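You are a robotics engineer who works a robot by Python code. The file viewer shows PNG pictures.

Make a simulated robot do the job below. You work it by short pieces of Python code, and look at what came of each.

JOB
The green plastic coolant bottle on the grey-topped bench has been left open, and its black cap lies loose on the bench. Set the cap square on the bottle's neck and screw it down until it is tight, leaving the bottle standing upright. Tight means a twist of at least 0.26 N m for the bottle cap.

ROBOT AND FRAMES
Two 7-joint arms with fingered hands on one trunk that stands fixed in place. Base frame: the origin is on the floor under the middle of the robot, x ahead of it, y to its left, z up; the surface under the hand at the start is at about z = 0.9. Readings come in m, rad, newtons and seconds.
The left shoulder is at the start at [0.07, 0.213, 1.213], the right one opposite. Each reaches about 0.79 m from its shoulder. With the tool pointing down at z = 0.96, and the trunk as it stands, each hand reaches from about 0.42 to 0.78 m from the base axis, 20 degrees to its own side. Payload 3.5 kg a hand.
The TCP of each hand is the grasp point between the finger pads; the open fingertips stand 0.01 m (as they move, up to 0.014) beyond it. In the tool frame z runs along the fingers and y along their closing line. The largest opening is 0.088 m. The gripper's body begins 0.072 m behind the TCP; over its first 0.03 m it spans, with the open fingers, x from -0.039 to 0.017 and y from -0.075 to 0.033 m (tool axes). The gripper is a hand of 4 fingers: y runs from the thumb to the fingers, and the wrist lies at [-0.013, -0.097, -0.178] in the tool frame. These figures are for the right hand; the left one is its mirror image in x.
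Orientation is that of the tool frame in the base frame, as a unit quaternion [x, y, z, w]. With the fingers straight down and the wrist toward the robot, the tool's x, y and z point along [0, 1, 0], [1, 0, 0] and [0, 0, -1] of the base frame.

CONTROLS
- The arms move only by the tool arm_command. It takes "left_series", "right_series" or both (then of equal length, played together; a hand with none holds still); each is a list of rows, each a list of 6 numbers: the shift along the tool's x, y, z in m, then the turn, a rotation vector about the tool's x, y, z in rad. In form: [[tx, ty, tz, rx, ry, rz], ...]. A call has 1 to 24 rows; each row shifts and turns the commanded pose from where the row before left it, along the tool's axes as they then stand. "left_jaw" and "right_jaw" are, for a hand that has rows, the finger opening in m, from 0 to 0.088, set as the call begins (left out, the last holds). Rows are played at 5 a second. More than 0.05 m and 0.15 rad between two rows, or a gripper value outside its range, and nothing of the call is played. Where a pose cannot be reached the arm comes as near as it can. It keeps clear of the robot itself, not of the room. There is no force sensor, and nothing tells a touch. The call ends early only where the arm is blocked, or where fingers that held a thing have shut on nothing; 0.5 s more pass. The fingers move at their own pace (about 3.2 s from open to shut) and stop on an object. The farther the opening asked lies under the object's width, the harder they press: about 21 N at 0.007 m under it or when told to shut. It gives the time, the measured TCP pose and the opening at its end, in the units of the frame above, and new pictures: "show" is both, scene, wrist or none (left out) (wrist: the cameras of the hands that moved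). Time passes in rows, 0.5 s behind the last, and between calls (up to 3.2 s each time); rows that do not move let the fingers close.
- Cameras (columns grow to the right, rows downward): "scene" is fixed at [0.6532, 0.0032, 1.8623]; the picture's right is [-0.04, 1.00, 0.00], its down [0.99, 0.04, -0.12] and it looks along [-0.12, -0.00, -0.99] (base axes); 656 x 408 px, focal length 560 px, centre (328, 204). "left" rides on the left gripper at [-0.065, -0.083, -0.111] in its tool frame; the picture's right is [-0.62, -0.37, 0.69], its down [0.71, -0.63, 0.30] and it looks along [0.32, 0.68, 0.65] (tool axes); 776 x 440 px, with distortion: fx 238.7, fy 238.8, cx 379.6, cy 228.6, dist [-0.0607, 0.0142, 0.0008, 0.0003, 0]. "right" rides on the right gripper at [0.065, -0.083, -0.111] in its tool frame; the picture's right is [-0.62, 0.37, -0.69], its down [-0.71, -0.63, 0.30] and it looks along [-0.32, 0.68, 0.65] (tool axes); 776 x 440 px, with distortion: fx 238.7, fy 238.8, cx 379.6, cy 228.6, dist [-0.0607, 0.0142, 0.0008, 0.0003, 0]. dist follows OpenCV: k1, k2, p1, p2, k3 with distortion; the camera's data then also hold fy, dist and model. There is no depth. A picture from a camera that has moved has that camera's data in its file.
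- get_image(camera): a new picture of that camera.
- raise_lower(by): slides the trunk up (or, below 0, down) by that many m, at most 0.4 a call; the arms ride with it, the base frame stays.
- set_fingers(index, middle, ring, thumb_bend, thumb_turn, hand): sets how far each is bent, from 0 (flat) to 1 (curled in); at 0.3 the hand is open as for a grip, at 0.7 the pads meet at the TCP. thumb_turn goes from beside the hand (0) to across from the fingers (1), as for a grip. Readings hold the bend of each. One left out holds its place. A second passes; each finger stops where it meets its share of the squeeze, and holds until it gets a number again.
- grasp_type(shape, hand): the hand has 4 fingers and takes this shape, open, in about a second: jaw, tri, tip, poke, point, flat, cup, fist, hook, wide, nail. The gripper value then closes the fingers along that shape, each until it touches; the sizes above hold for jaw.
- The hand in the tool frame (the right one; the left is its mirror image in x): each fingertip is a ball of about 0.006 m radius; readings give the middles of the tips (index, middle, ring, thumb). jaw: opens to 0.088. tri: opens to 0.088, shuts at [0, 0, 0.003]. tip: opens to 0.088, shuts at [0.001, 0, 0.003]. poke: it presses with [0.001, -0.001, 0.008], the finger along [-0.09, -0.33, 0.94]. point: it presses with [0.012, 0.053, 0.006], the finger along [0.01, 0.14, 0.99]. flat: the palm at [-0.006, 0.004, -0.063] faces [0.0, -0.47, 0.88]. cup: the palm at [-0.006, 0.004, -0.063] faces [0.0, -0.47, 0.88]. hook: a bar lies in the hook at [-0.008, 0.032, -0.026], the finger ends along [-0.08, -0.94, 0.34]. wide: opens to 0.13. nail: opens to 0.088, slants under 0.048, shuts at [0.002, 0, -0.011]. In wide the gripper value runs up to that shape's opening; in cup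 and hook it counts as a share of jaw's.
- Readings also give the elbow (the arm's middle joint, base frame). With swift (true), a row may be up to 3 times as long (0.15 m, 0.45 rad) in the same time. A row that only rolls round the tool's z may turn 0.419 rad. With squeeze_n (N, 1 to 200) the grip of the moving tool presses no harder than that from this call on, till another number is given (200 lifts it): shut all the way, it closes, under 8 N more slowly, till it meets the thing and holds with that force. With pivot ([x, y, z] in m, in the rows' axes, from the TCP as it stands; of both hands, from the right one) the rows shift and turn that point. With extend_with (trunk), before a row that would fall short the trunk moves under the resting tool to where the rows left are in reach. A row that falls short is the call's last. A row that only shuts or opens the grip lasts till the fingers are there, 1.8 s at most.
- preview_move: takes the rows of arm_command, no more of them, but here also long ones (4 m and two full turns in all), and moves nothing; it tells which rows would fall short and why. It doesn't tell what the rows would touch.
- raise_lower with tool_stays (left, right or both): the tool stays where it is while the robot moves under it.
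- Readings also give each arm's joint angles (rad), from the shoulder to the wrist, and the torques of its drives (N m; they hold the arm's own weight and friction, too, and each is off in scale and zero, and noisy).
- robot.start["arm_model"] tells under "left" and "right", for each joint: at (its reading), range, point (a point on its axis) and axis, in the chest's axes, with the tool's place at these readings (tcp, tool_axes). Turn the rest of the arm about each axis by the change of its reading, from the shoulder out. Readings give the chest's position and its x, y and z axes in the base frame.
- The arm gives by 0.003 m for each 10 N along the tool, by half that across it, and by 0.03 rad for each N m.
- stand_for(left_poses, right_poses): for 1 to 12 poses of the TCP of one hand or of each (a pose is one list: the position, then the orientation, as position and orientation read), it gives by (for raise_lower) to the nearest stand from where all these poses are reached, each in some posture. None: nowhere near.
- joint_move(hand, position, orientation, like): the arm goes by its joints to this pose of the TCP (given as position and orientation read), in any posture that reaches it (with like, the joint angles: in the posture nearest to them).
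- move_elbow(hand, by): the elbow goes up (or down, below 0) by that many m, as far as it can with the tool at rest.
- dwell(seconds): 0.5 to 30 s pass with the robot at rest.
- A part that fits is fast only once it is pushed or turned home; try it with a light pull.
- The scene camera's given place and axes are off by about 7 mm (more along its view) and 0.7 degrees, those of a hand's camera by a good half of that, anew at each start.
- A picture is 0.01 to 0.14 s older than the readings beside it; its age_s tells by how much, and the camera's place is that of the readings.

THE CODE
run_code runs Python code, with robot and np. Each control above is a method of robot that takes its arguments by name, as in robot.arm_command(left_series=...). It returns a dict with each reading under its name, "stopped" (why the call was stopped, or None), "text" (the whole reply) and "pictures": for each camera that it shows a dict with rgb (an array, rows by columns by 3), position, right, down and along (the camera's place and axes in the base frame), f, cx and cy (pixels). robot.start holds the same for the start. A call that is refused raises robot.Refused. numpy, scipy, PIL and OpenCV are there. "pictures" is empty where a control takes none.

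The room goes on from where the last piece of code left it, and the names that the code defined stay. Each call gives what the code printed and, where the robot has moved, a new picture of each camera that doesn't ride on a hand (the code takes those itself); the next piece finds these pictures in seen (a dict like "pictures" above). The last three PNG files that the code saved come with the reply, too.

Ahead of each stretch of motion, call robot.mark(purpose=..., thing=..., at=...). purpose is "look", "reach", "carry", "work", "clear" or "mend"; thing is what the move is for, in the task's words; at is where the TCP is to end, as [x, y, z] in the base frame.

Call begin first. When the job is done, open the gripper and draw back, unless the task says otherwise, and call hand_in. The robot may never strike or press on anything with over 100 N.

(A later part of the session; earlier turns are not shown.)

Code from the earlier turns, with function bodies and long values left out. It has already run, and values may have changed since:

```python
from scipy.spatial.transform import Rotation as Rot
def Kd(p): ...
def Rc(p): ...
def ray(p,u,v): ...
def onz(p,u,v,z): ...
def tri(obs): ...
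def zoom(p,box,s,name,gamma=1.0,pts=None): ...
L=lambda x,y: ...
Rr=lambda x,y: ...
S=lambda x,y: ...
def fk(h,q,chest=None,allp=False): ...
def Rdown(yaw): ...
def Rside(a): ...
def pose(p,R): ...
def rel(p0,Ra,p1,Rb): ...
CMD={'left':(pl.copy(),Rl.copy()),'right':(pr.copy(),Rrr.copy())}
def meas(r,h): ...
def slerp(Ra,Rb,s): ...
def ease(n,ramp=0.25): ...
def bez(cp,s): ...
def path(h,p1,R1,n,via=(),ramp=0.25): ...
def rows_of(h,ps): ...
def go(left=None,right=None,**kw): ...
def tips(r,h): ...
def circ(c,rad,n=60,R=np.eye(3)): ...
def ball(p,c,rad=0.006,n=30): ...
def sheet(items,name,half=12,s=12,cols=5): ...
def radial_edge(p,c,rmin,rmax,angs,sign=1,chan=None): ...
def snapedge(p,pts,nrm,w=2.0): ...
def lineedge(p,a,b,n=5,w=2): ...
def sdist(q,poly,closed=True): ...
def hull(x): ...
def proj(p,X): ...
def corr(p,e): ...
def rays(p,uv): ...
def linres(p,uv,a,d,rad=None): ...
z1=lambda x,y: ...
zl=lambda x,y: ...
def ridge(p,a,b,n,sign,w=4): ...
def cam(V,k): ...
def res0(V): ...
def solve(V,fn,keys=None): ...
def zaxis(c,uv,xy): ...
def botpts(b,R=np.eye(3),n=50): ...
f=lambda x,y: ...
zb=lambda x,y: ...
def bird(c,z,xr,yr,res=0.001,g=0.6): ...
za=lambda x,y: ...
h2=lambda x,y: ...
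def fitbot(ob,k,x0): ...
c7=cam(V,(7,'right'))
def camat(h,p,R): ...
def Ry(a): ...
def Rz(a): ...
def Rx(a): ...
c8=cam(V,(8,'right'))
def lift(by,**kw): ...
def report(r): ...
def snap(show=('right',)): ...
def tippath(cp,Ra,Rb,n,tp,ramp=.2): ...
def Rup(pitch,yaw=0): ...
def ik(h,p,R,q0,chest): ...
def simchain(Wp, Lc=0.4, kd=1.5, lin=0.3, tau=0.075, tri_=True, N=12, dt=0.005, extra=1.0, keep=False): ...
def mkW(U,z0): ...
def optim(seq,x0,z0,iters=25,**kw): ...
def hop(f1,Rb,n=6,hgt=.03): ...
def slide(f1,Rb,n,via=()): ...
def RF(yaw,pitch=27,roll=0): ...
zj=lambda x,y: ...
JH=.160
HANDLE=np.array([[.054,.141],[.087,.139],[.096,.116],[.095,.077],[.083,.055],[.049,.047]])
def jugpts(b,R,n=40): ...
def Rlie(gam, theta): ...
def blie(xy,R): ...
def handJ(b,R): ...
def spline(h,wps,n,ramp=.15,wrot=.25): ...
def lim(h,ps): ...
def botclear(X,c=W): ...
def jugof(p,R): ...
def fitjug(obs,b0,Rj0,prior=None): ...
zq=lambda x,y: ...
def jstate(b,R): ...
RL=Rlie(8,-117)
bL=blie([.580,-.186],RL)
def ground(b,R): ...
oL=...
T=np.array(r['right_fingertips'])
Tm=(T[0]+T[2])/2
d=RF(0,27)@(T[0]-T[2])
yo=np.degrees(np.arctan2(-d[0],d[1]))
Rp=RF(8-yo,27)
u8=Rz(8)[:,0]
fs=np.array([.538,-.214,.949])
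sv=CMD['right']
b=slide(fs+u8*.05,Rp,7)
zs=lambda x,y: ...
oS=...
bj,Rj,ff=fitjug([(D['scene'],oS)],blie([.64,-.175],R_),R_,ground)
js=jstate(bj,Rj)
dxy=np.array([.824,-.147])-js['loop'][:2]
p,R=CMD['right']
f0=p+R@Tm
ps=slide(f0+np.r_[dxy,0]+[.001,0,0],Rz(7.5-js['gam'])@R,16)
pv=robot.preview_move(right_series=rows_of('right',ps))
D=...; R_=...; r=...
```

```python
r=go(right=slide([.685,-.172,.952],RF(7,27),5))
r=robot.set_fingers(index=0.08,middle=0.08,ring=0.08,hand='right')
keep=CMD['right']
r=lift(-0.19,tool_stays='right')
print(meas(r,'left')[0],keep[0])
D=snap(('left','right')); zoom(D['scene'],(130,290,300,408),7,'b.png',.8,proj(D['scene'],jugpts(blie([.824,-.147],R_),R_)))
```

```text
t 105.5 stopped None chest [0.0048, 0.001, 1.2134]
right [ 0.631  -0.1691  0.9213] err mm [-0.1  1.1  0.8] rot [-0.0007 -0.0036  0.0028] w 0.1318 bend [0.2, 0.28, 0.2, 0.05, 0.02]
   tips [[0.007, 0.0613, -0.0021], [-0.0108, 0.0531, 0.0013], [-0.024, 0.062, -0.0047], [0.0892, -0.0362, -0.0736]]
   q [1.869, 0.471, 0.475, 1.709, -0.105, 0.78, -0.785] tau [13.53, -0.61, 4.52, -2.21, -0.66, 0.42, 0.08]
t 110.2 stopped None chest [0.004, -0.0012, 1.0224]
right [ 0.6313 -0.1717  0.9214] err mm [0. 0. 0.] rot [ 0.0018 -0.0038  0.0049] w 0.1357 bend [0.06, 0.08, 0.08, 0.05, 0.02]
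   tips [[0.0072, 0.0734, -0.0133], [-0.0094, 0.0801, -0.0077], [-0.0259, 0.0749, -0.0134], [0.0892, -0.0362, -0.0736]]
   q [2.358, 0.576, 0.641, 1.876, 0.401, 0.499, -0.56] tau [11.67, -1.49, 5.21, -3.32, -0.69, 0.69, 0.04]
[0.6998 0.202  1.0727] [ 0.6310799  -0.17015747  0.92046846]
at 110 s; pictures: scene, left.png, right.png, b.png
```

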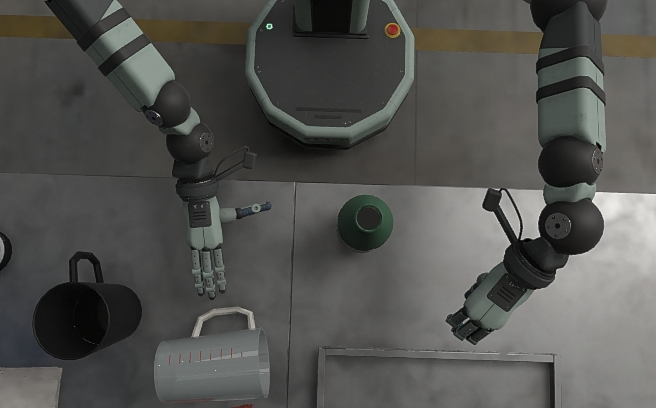

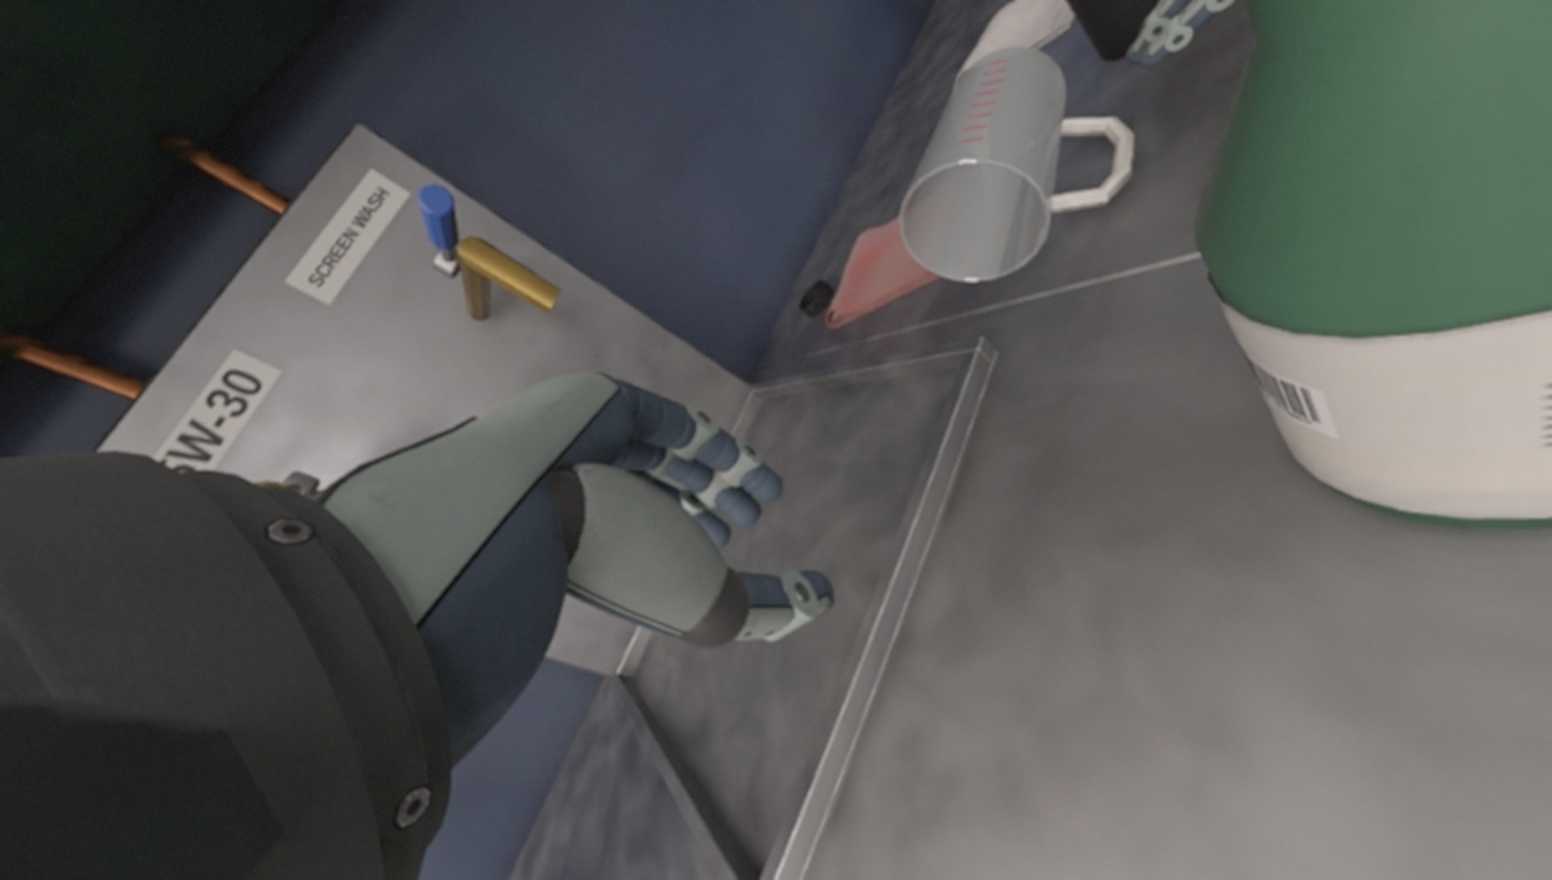

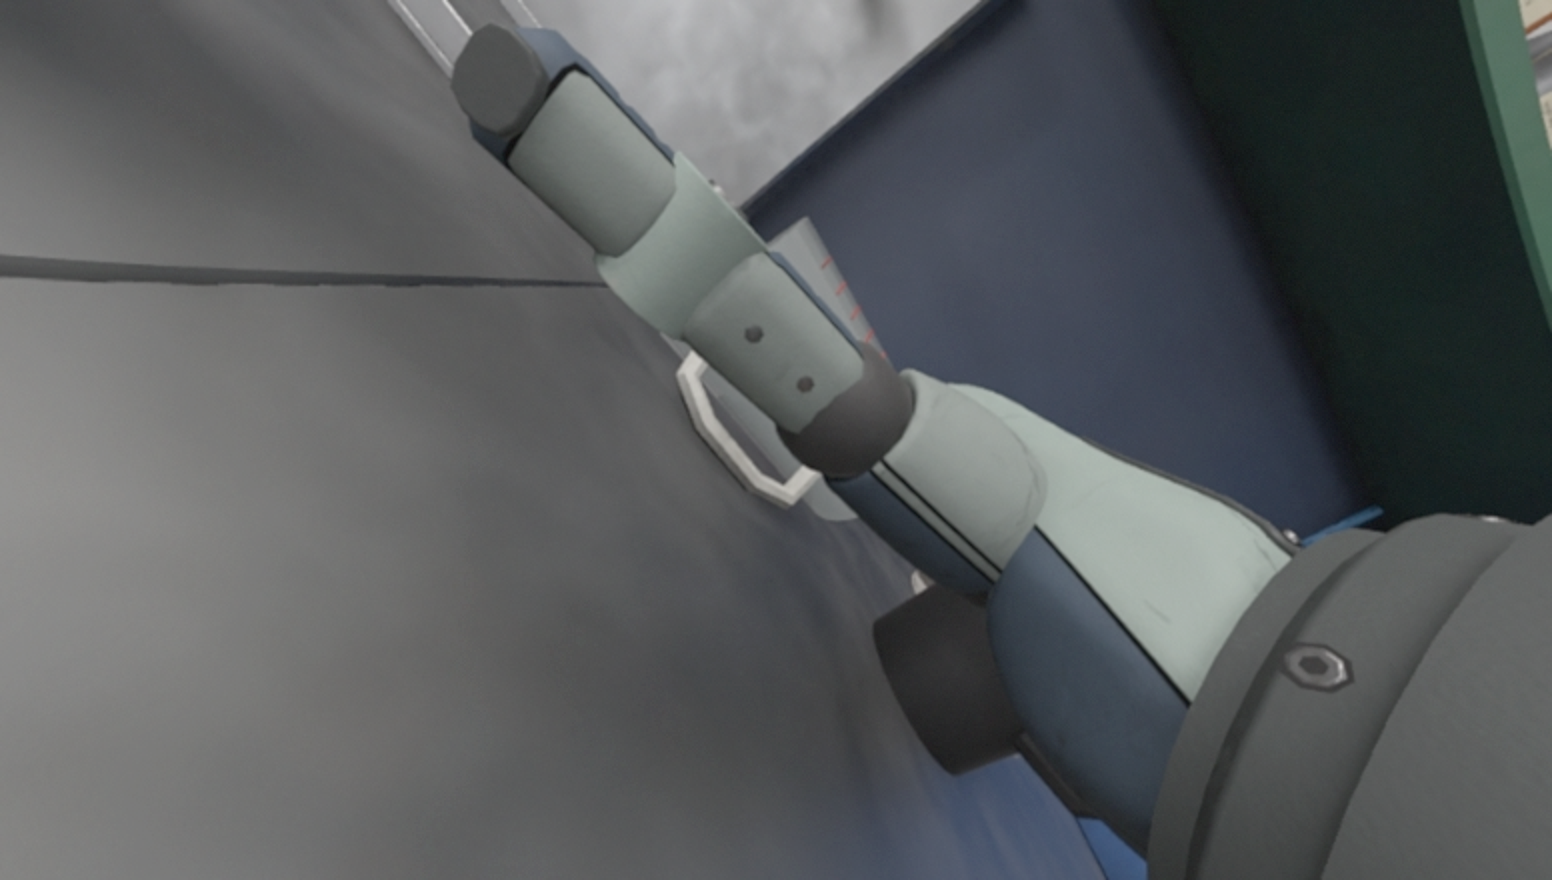

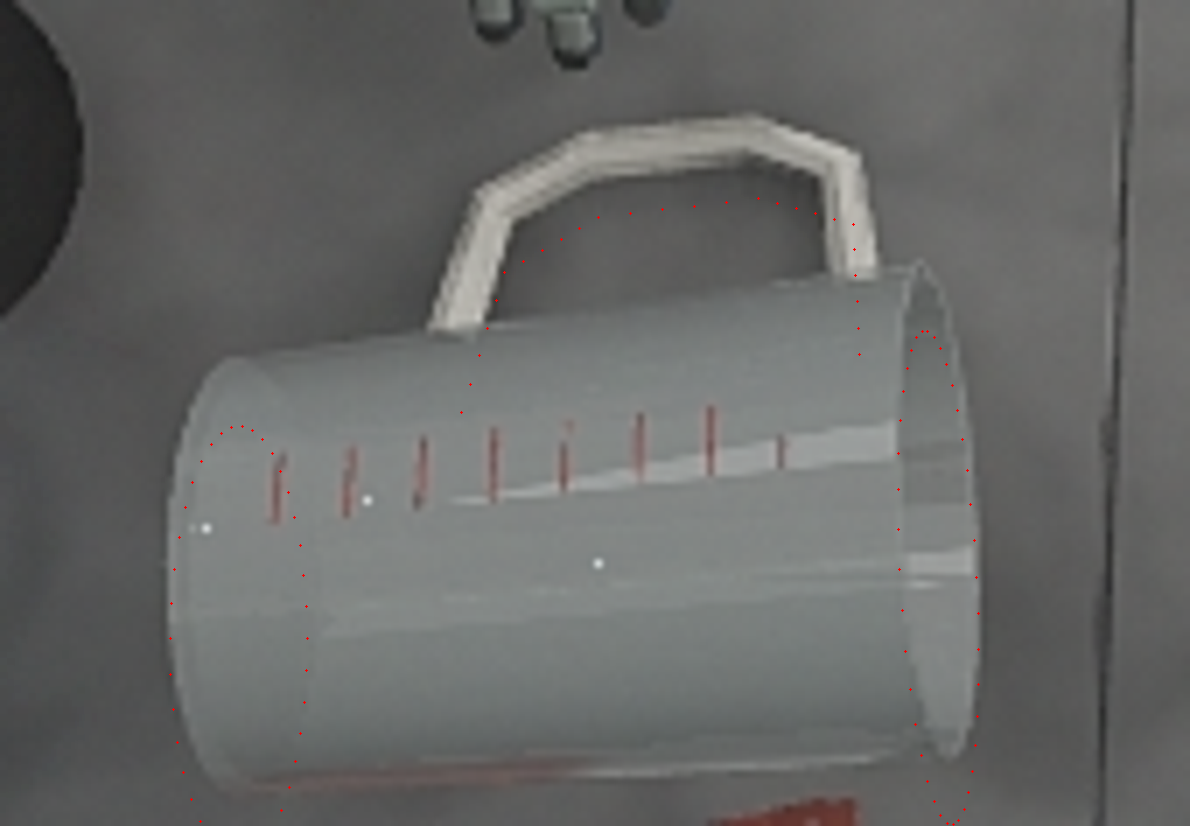

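```python
CMD['right']=(CMD['right'][0],Rot.from_rotvec([.001,-.001,.003]).as_matrix()@CMD['right'][1])
zs=lambda x,y:(130+x/7,290+y/7)
oS=dict(top=[zs(*q) for q in [(920,262),(897,360),(900,560),(920,700),(950,762),(980,630),(968,420)]],bot=[zs(*q) for q in [(235,358),(188,420),(168,560),(178,700),(205,770)]],h={1:zs(843,168),2:zs(750,135),3:zs(590,155),4:zs(495,203)})
oL=dict(top=[h2(*q) for q in [(900,222),(920,180),(968,159),(1025,171),(1051,212),(1030,258),(972,281),(918,262)]],h={1:h2(1103,196),2:h2(1121,174),3:h2(1125,137),4:h2(1112,124)})
oR=dict(h={1:h2(688,375),2:h2(706,424),3:h2(755,481),4:h2(789,496)})
R_=Rlie(8,-119);bj,Rj,ff=fitjug([(D['scene'],oS),(D['left'],oL),(D['right'],oR)],blie([.81,-.15],R_),R_,ground);js=jstate(bj,Rj);print(js,np.round(ff,1))
def hpts(b,R): return b+np.c_[HANDLE[:,0],0*HANDLE[:,0],HANDLE[:,1]]@R.T
Hh=hpts(bj,Rj);print(np.round(Hh,4))
for i in range(1,5):
    X,e=tri([(D['scene'],*oS['h'][i]),(D['left'],*oL['h'][i]),(D['right'],*oR['h'][i])]);print(i,np.round(X,4),np.round(Rj.T@(X-bj),4))
T=np.array(r['right_fingertips']); Tm=T[1].copy()
for pt in (15,20,25): print(pt,[np.round(RF(7,pt)@(np.array(t)-Tm),3) for t in (T[0],T[2],T[3],[.065,-.083,-.111],[-.013,-.097,-.178])])
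```

```text
{'loop': array([ 0.8094, -0.1487,  0.9519]), 'gam': np.float64(7.9), 'tilt': np.float64(2.6), 'theta': np.float64(-116.8), 'low': np.float64(0.9005)} [ 0.3 -0.6 -0.4 -0.   1.   0.8  0.6  0.8 -0.1 -0.3  0.2  0.1  0.1 -0.9
 -0.  -0.4 -0.1 -0.4  0.1  0.2  0.7  1.1  1.2  1.4  0.8 -0.8 -0.2  0.4
  1.1 -0.   1.1 -0.1  0.5  1.  -0.4  0.7 -0.3  0.3  0.6 -0.1  0.4 -0.
 -0.2 -0.1  0.   1.3]
[[ 0.7553 -0.1097  0.9296]
 [ 0.7263 -0.115   0.9147]
 [ 0.7215 -0.1387  0.9096]
 [ 0.7277 -0.1772  0.9082]
 [ 0.7414 -0.1977  0.9126]
 [ 0.7726 -0.2022  0.9275]]
1 [ 0.7291 -0.1152  0.9151] [ 0.0844 -0.0008  0.1385]
2 [ 0.7233 -0.1387  0.9091] [ 0.0946 -0.0012  0.1158]
3 [ 0.7284 -0.1774  0.9093] [0.094  0.0007 0.0768]
4 [ 0.7402 -0.198   0.9135] [0.0837 0.0013 0.055 ]
15 [array([-0.01 ,  0.016,  0.004]), array([-0.004, -0.017,  0.004]), array([-0.14 ,  0.082,  0.034]), array([-0.192,  0.051,  0.058]), array([-0.213, -0.03 ,  0.119])]
20 [array([-0.01 ,  0.015,  0.003]), array([-0.005, -0.017,  0.004]), array([-0.143,  0.082,  0.022]), array([-0.196,  0.051,  0.041]), array([-0.223, -0.031,  0.099])]
25 [array([-0.01 ,  0.015,  0.002]), array([-0.005, -0.017,  0.003]), array([-0.144,  0.082,  0.011]), array([-0.199,  0.051,  0.025]), array([-0.23 , -0.032,  0.079])]
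at 110 s; pictures: none, as the robot has not moved
```

```python
Rb=RF(11,20); c_=np.array([.7277,-.1995,.9135])
a=slide(c_-u8*.008,Rb,5,via=[[.70,-.2,.93]]); sv=CMD['right'];CMD['right']=a[-1]
b=slide(c_+u8*.011,Rb,3);CMD['right']=sv
r=go(right=a+b); print(tips(r,'right')[1])
D=snap(()); zoom(D['scene'],(130,290,300,408),7,'b.png',.8,proj(D['scene'],jugpts(bj,Rj)))
zoom(D['left'],(390,10,620,180),6,'a.png',.7,proj(D['left'],jugpts(bj,Rj)))
```

```text
t 112.3 stopped None chest [0.0041, -0.0013, 1.0224]
right [ 0.6639 -0.2018  0.8774] err mm [-1.6  0.8 -1.5] rot [ 0.0007 -0.0033 -0.0065] w 0.1357 bend [0.07, 0.08, 0.08, 0.05, 0.02]
   tips [[0.0072, 0.0734, -0.0133], [-0.0095, 0.0806, -0.0091], [-0.0259, 0.0749, -0.0134], [0.0892, -0.0362, -0.0736]]
   q [2.232, 0.571, 0.585, 1.634, 0.272, 0.25, -0.71] tau [13.91, -2.12, 5.36, -3.59, -0.65, 0.44, 0.06]
[ 0.73691198 -0.19776701  0.9137649 ]
at 112 s; pictures: scene, b.png, a.png
```

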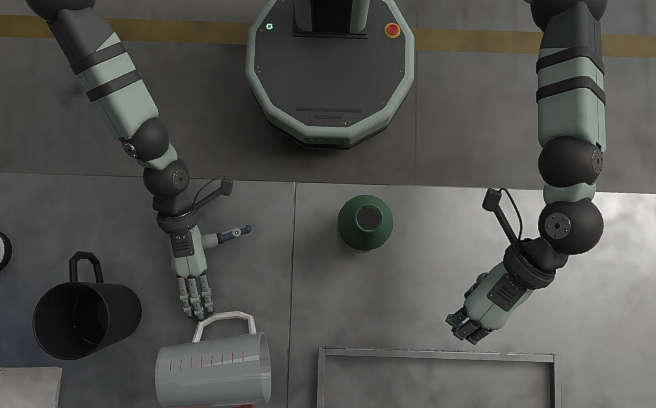

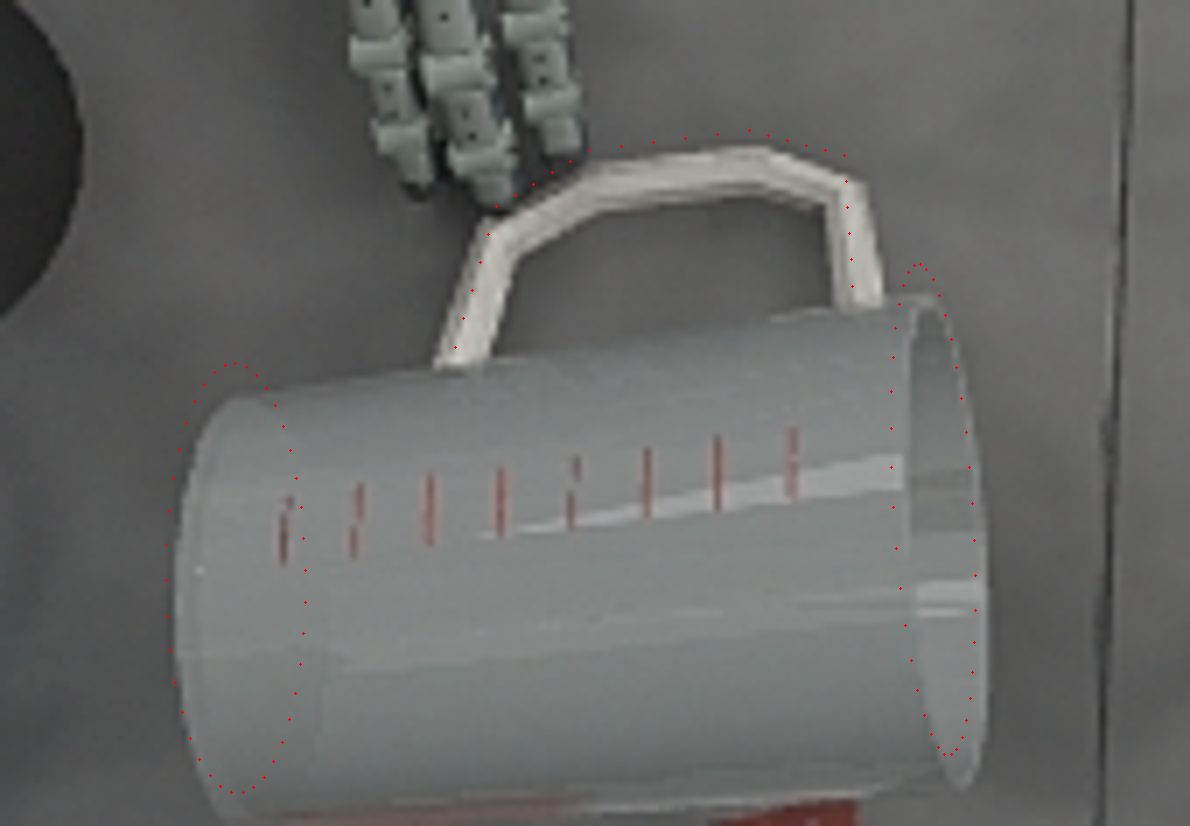

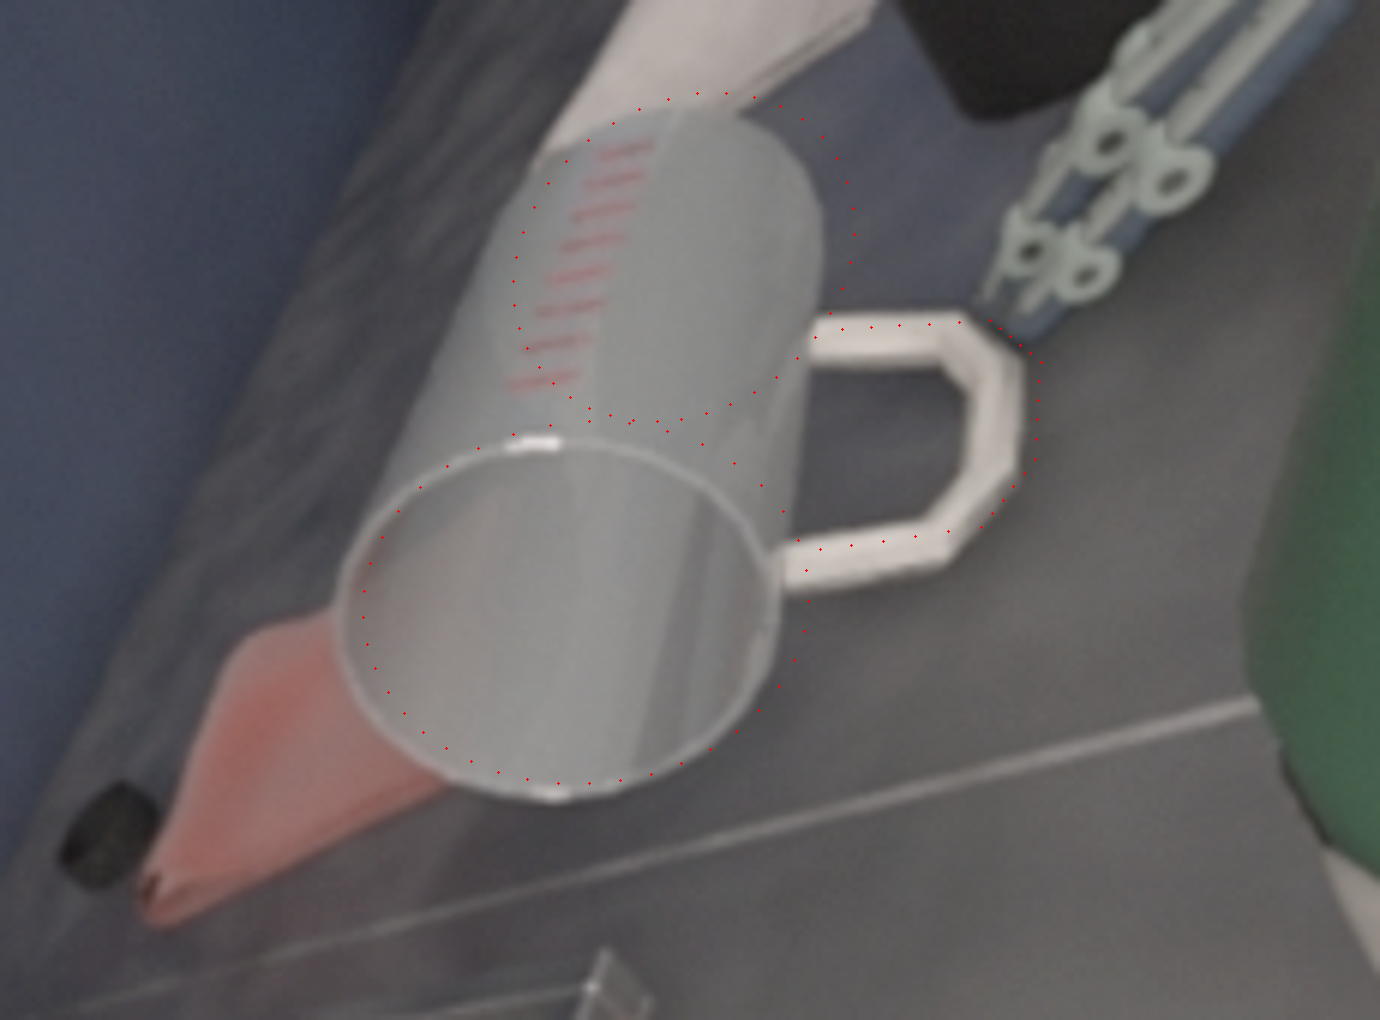

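```python
def chain(*fs):
    sv=CMD['right'];out=[]
    for f_ in fs: out+=f_(); CMD['right']=out[-1]
    CMD['right']=sv;return out
def rollstate(s0,theta,rr=.051,Rc_=1.22):
    (x,y),g0,t0=s0; s=rr*np.radians(theta-t0); g=g0-np.degrees(s/Rc_); gm=np.radians((g0+g)/2)
    return ((x+s*np.cos(gm),y+s*np.sin(gm)),g,theta)
def jpose(s,dz=0):
    R=Rlie(s[1],s[2]); return blie(s[0],R)+[0,0,dz],R
def barball(s,ang=20,zj=.085,dz=0):
    b,R=jpose(s,dz); return b+R@[.0943,0,zj]-.0115*(np.cos(np.radians(ang))*Rz(s[1])[:,0]+np.sin(np.radians(ang))*np.array([0,0,1]))
S0=((.8094+.0158,-.1487+.0025),8.2,-116.8)
EO=np.array([.0012,-.0005,.0005])
st0=barball(S0,8)+EO; print(st0)
roll=[(barball(rollstate(S0,t),an)+EO-RF(9,20)@Tm,RF(9,20)) for t,an in [(-112,12),(-104,16),(-94,20),(-84,22),(-76,22)]]
ps=chain(lambda:slide(c_+u8*.019,Rb,2),lambda:slide(st0-u8*.002,RF(9,20),4,via=[c_+u8*.0,st0-u8*.012]))+[(st0-RF(9,20)@Tm,RF(9,20))]+roll
r=go(right=ps); print(tips(r,'right')[1])
def view(s,dz=0):
    D=snap(()); jp=jugpts(*jpose(s,dz))
    zoom(D['scene'],(130,290,300,408),7,'b.png',.8,proj(D['scene'],jp)); zoom(D['left'],(370,10,600,180),6,'a.png',.7,proj(D['left'],jp)); return D
D=view(rollstate(S0,-76))
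```

```text
[ 0.73313164 -0.1694452   0.90745842]
t 115.2 stopped None chest [0.0042, -0.001, 1.0226]
right [ 0.6877 -0.167   0.9352] err mm [-1.4  0.6 -0.2] rot [ 0.001   0.0014 -0.0002] w 0.1357 bend [0.07, 0.08, 0.08, 0.05, 0.02]
   tips [[0.0072, 0.0734, -0.0133], [-0.0092, 0.0796, -0.0082], [-0.0259, 0.0749, -0.0134], [0.0892, -0.0362, -0.0736]]
   q [2.272, 0.436, 0.677, 1.494, 0.426, 0.136, -0.599] tau [13.8, -0.93, 4.93, -4.23, -0.71, 0.46, 0.0]
[ 0.76029574 -0.16487627  0.97003372]
at 115 s; pictures: scene, b.png, a.png
```

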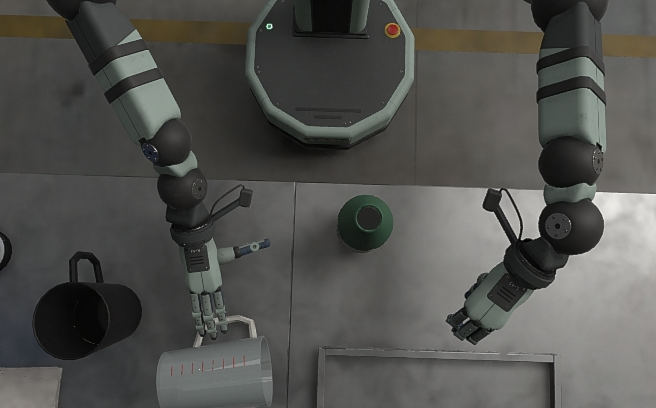

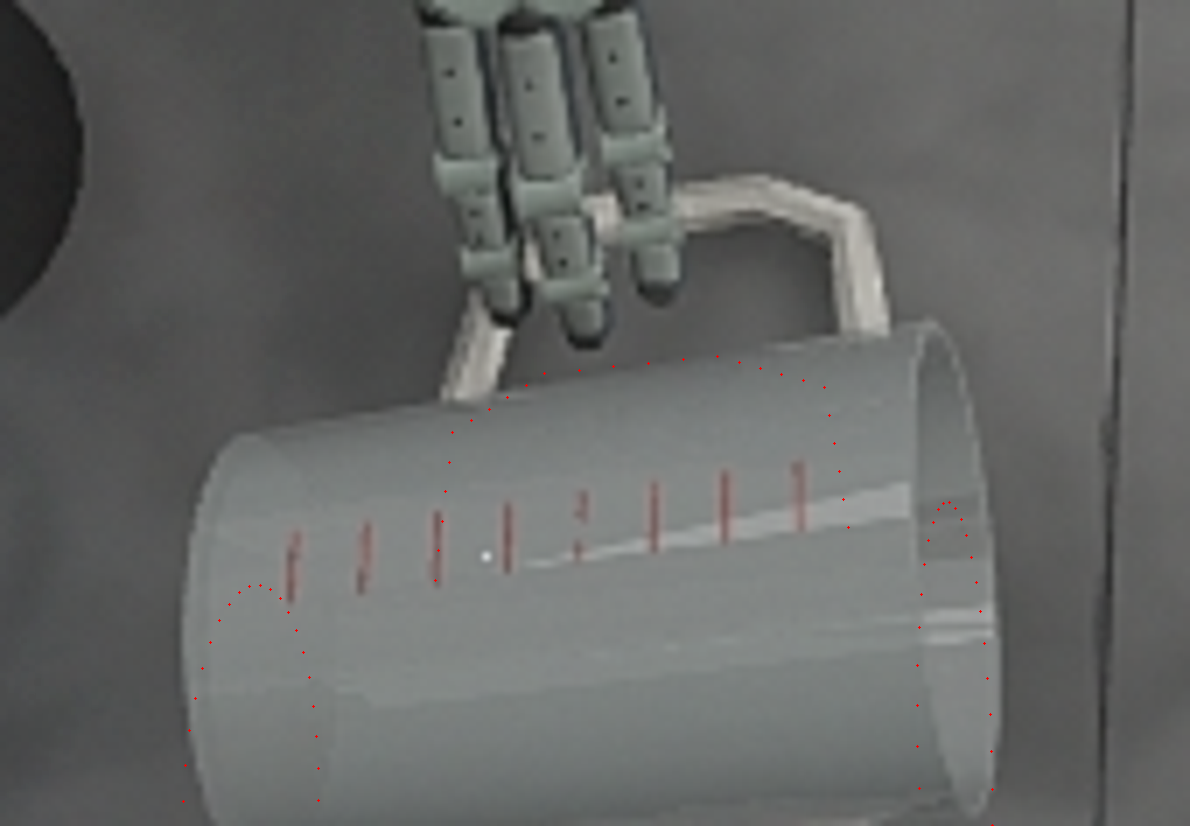

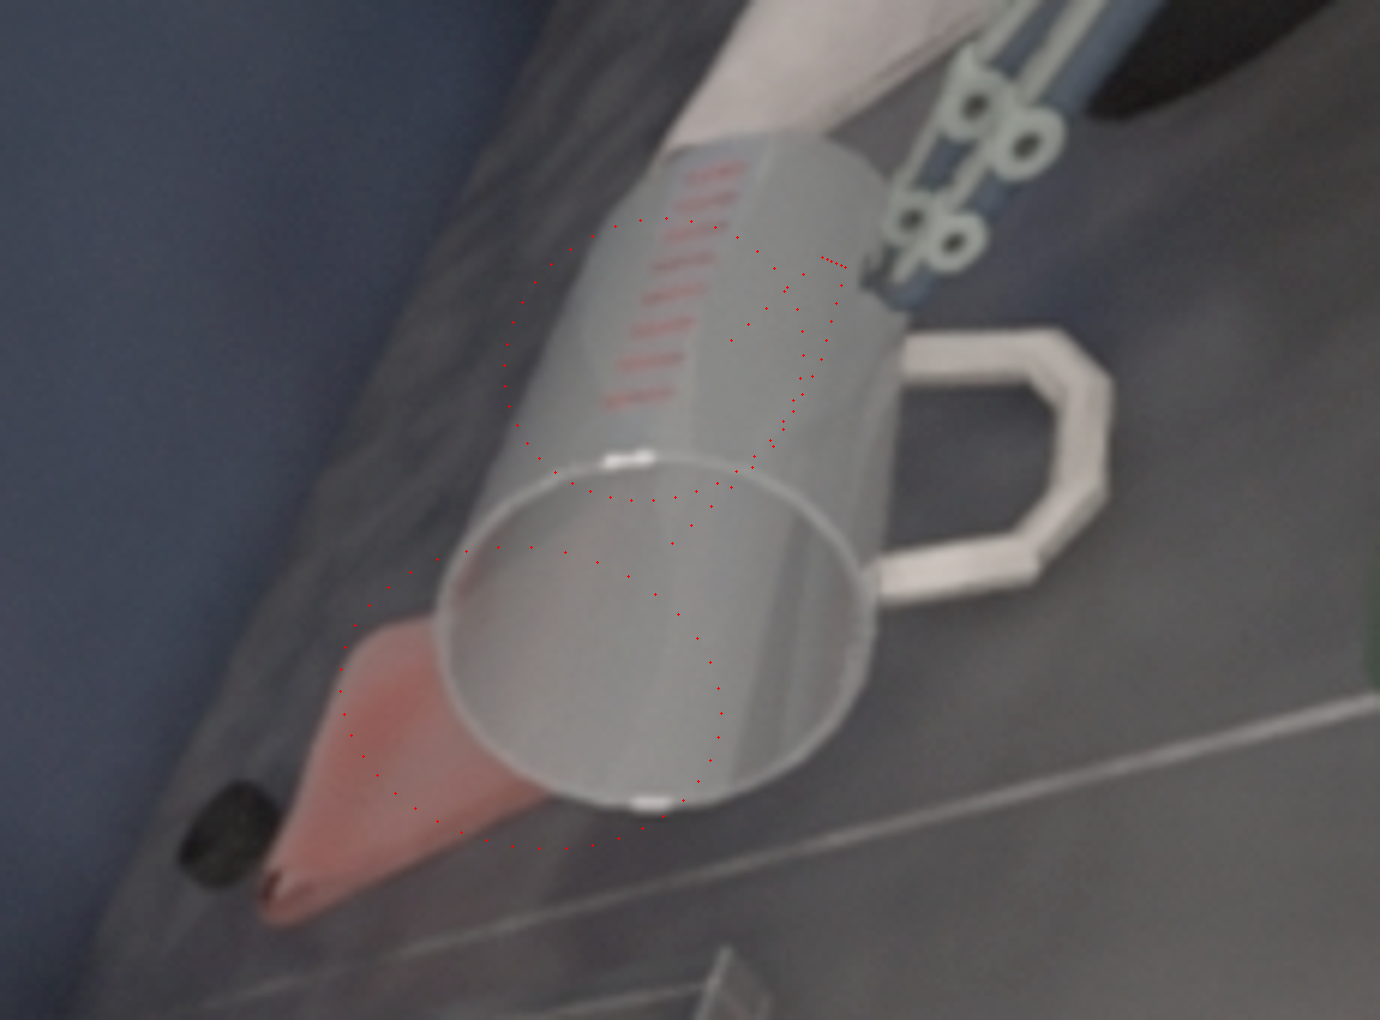

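```python
zs=lambda x,y:(130+x/7,290+y/7); zl=lambda x,y:(370+x/6,10+y/6)
oS=dict(top=[zs(*q) for q in [(930,320),(915,420),(922,620),(945,770),(972,820),(1000,690),(985,480)]],bot=[zs(*q) for q in [(245,434),(200,500),(183,640),(195,780)]],h={1:zs(848,220),2:zs(760,195),4:zs(503,275)})
oL=dict(top=[zl(*q) for q in [(432,640),(490,512),(630,452),(800,490),(880,610),(815,745),(650,812),(490,755)]],h={1:zl(1028,558),2:zl(1082,490),3:zl(1086,390),4:zl(1048,352)})
bj,Rj,ff=fitjug([(D['scene'],oS),(D['left'],oL)],*jpose(S0),ground);js=jstate(bj,Rj);print(js,np.round(ff,1))
Hh=hpts(bj,Rj);print(np.round(Hh,4))
k4=Hh[4].copy(); k4[2]=0; dn=np.array([.87,.5,0]); Rw=RF(27,16,-6); ez=np.array([0,0,1.])
a=slide(k4-dn*.017+ez*.9078+EO,Rw,7,via=[[.735,-.195,.96]])
print(lim('right',a),[np.round(a[-1][0]+Rw@t,3) for t in (T[0],T[1],T[2],T[3],[.065,-.083,-.111],[-.013,-.097,-.178])])
r=go(right=a); print(tips(r,'right')[:3]); D=view((js['loop'][:2],js['gam'],js['theta']))
```

```text
{'loop': array([ 0.8235, -0.1438,  0.9518]), 'gam': np.float64(9.4), 'tilt': np.float64(2.6), 'theta': np.float64(-116.5), 'low': np.float64(0.9005)} [ 0.  -1.2 -0.7  0.2  1.1  0.6  0.6  0.7  0.1  0.1  0.8  0.3 -0.7 -0.3
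 -0.5  0.1 -0.2  1.3  1.5  1.2  1.2  1.6 -0.4  0.5  0.6  0.7 -0.3  0.4
 -0.1  0.4  0.5 -0.6  0.4  0.   1.2]
[[ 0.7682 -0.1063  0.9298]
 [ 0.7393 -0.1125  0.915 ]
 [ 0.7351 -0.1363  0.9099]
 [ 0.7424 -0.1746  0.9086]
 [ 0.7566 -0.1947  0.9129]
 [ 0.7881 -0.1983  0.9277]]
(np.float64(0.018), np.float64(0.059)) [array([ 0.728, -0.192,  0.91 ]), array([ 0.743, -0.204,  0.908]), array([ 0.744, -0.221,  0.914]), array([ 0.581, -0.172,  0.929]), array([ 0.542, -0.217,  0.955]), array([ 0.546, -0.295,  1.023])]
t 117.5 stopped None chest [0.0042, -0.0014, 1.0226]
right [ 0.6736 -0.231   0.8777] err mm [ 0.1  1.1 -0.3] rot [-0.0037 -0.0051 -0.0026] w 0.1357 bend [0.07, 0.08, 0.08, 0.05, 0.02]
   tips [[0.0072, 0.0734, -0.0133], [-0.0092, 0.0796, -0.0082], [-0.0259, 0.0749, -0.0134], [0.0892, -0.0362, -0.0736]]
   q [2.211, 0.602, 0.518, 1.459, 0.122, -0.082, -1.037] tau [13.57, -2.5, 5.24, -3.92, -0.81, 0.38, 0.08]
[[ 0.72831945 -0.19119867  0.90991685]
 [ 0.74241626 -0.20272582  0.90856962]
 [ 0.74440632 -0.21986611  0.91407144]]
at 118 s; pictures: scene, b.png, a.png
```

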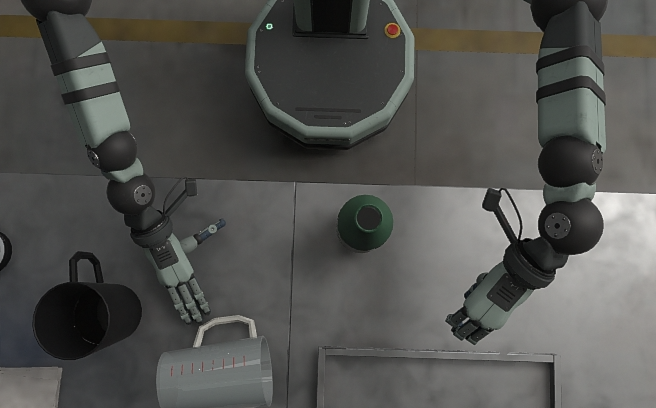

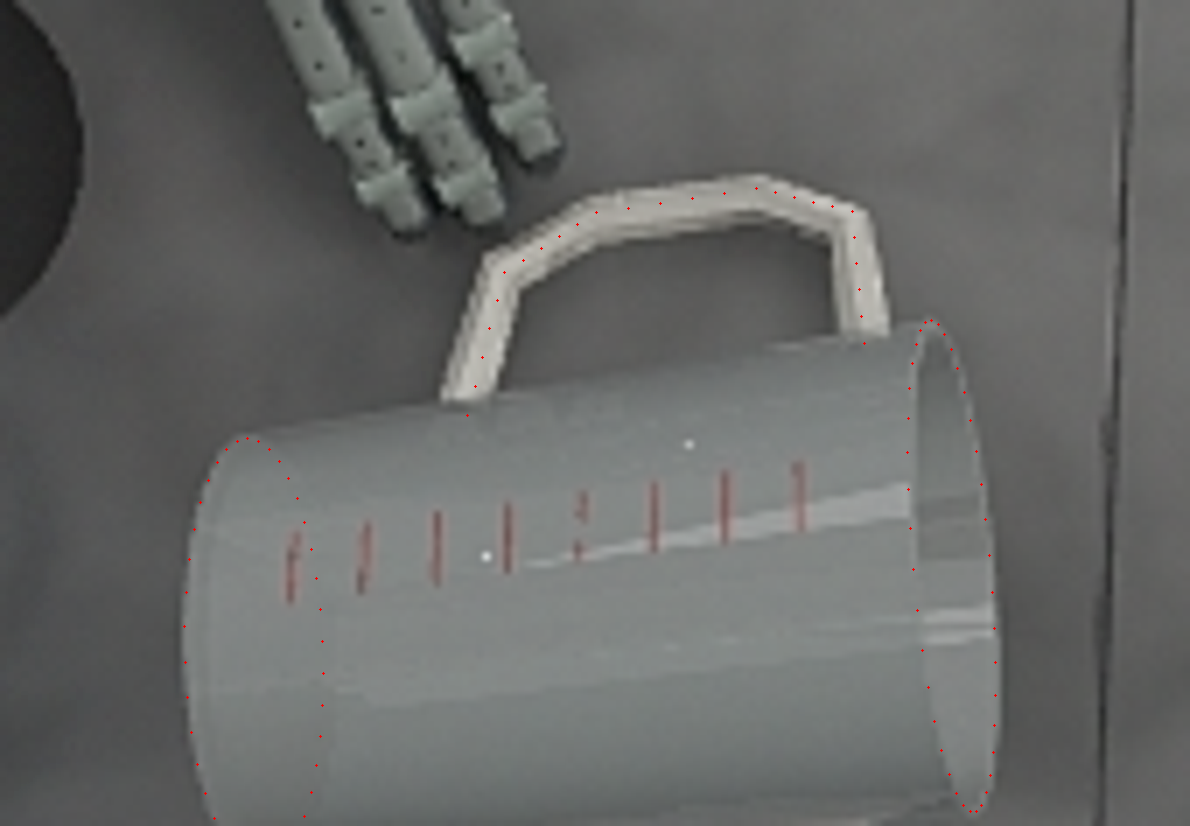

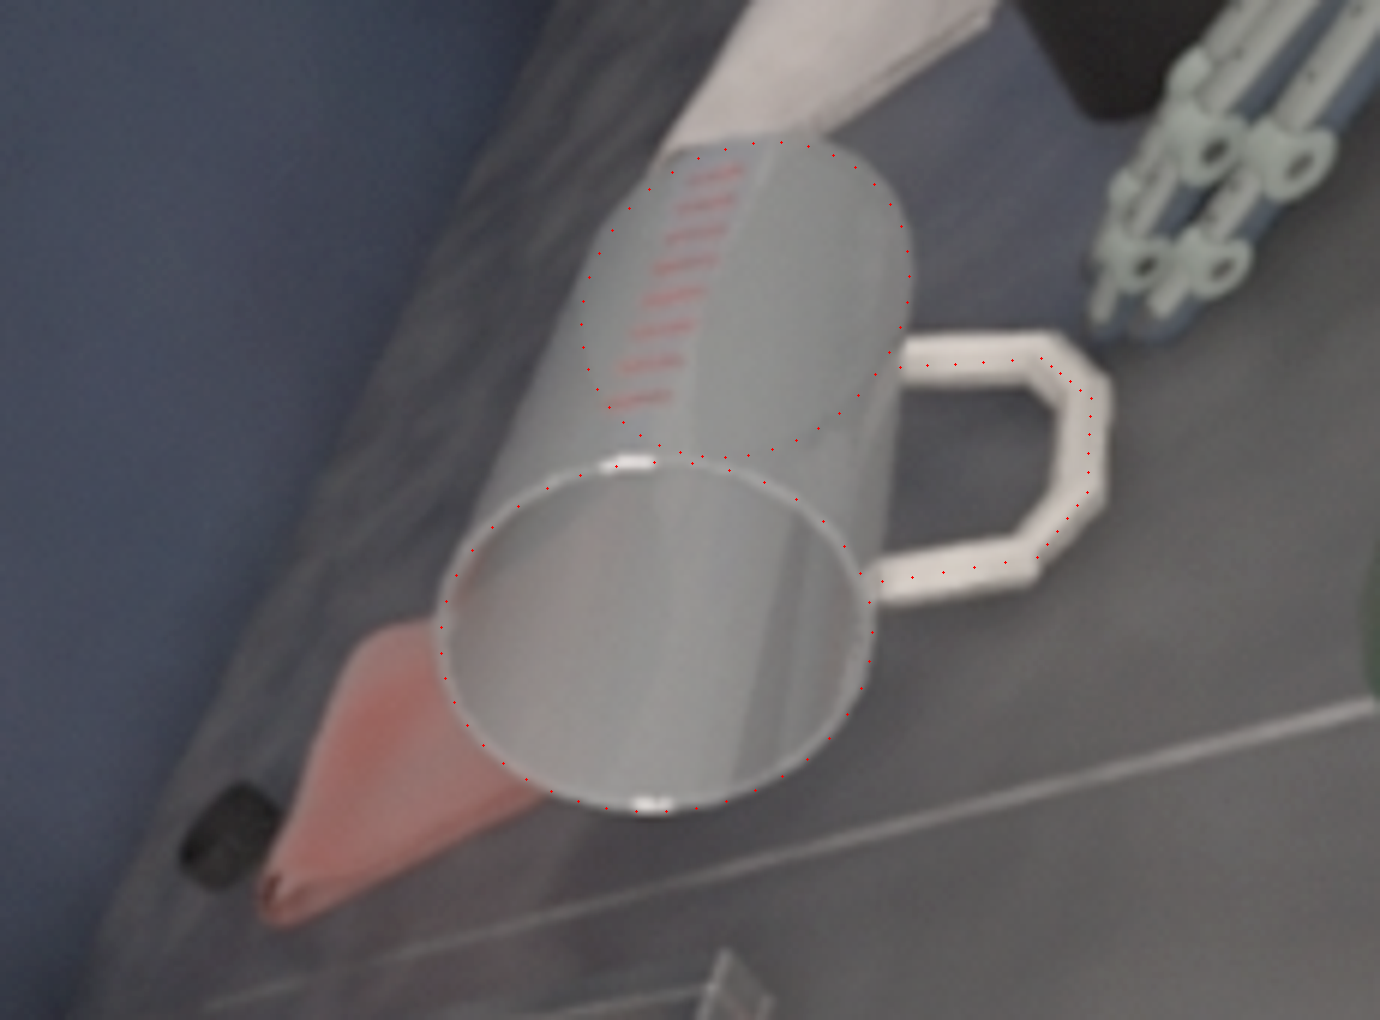

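```python
import inspect
V=snap(show=('scene','left','right'))
print(CMD['right'], Tm, T)
print(js, bj)
```

```text
(array([ 0.67349905, -0.23214363,  0.87799866]), array([[-0.45150349,  0.84341009,  0.29121129],
       [ 0.8861255 ,  0.46207531,  0.03560911],
       [-0.10452846,  0.27412739, -0.9559958 ]])) [-0.0094  0.0801 -0.0077] [[ 0.0072  0.0734 -0.0133]
 [-0.0094  0.0801 -0.0077]
 [-0.0259  0.0749 -0.0134]
 [ 0.0892 -0.0362 -0.0736]]
{'loop': array([ 0.8235, -0.1438,  0.9518]), 'gam': np.float64(9.4), 'tilt': np.float64(2.6), 'theta': np.float64(-116.5), 'low': np.float64(0.9005)} [ 0.83920161 -0.23840352  0.94746586]
at 118 s; pictures: scene.png, left.png, right.png
```

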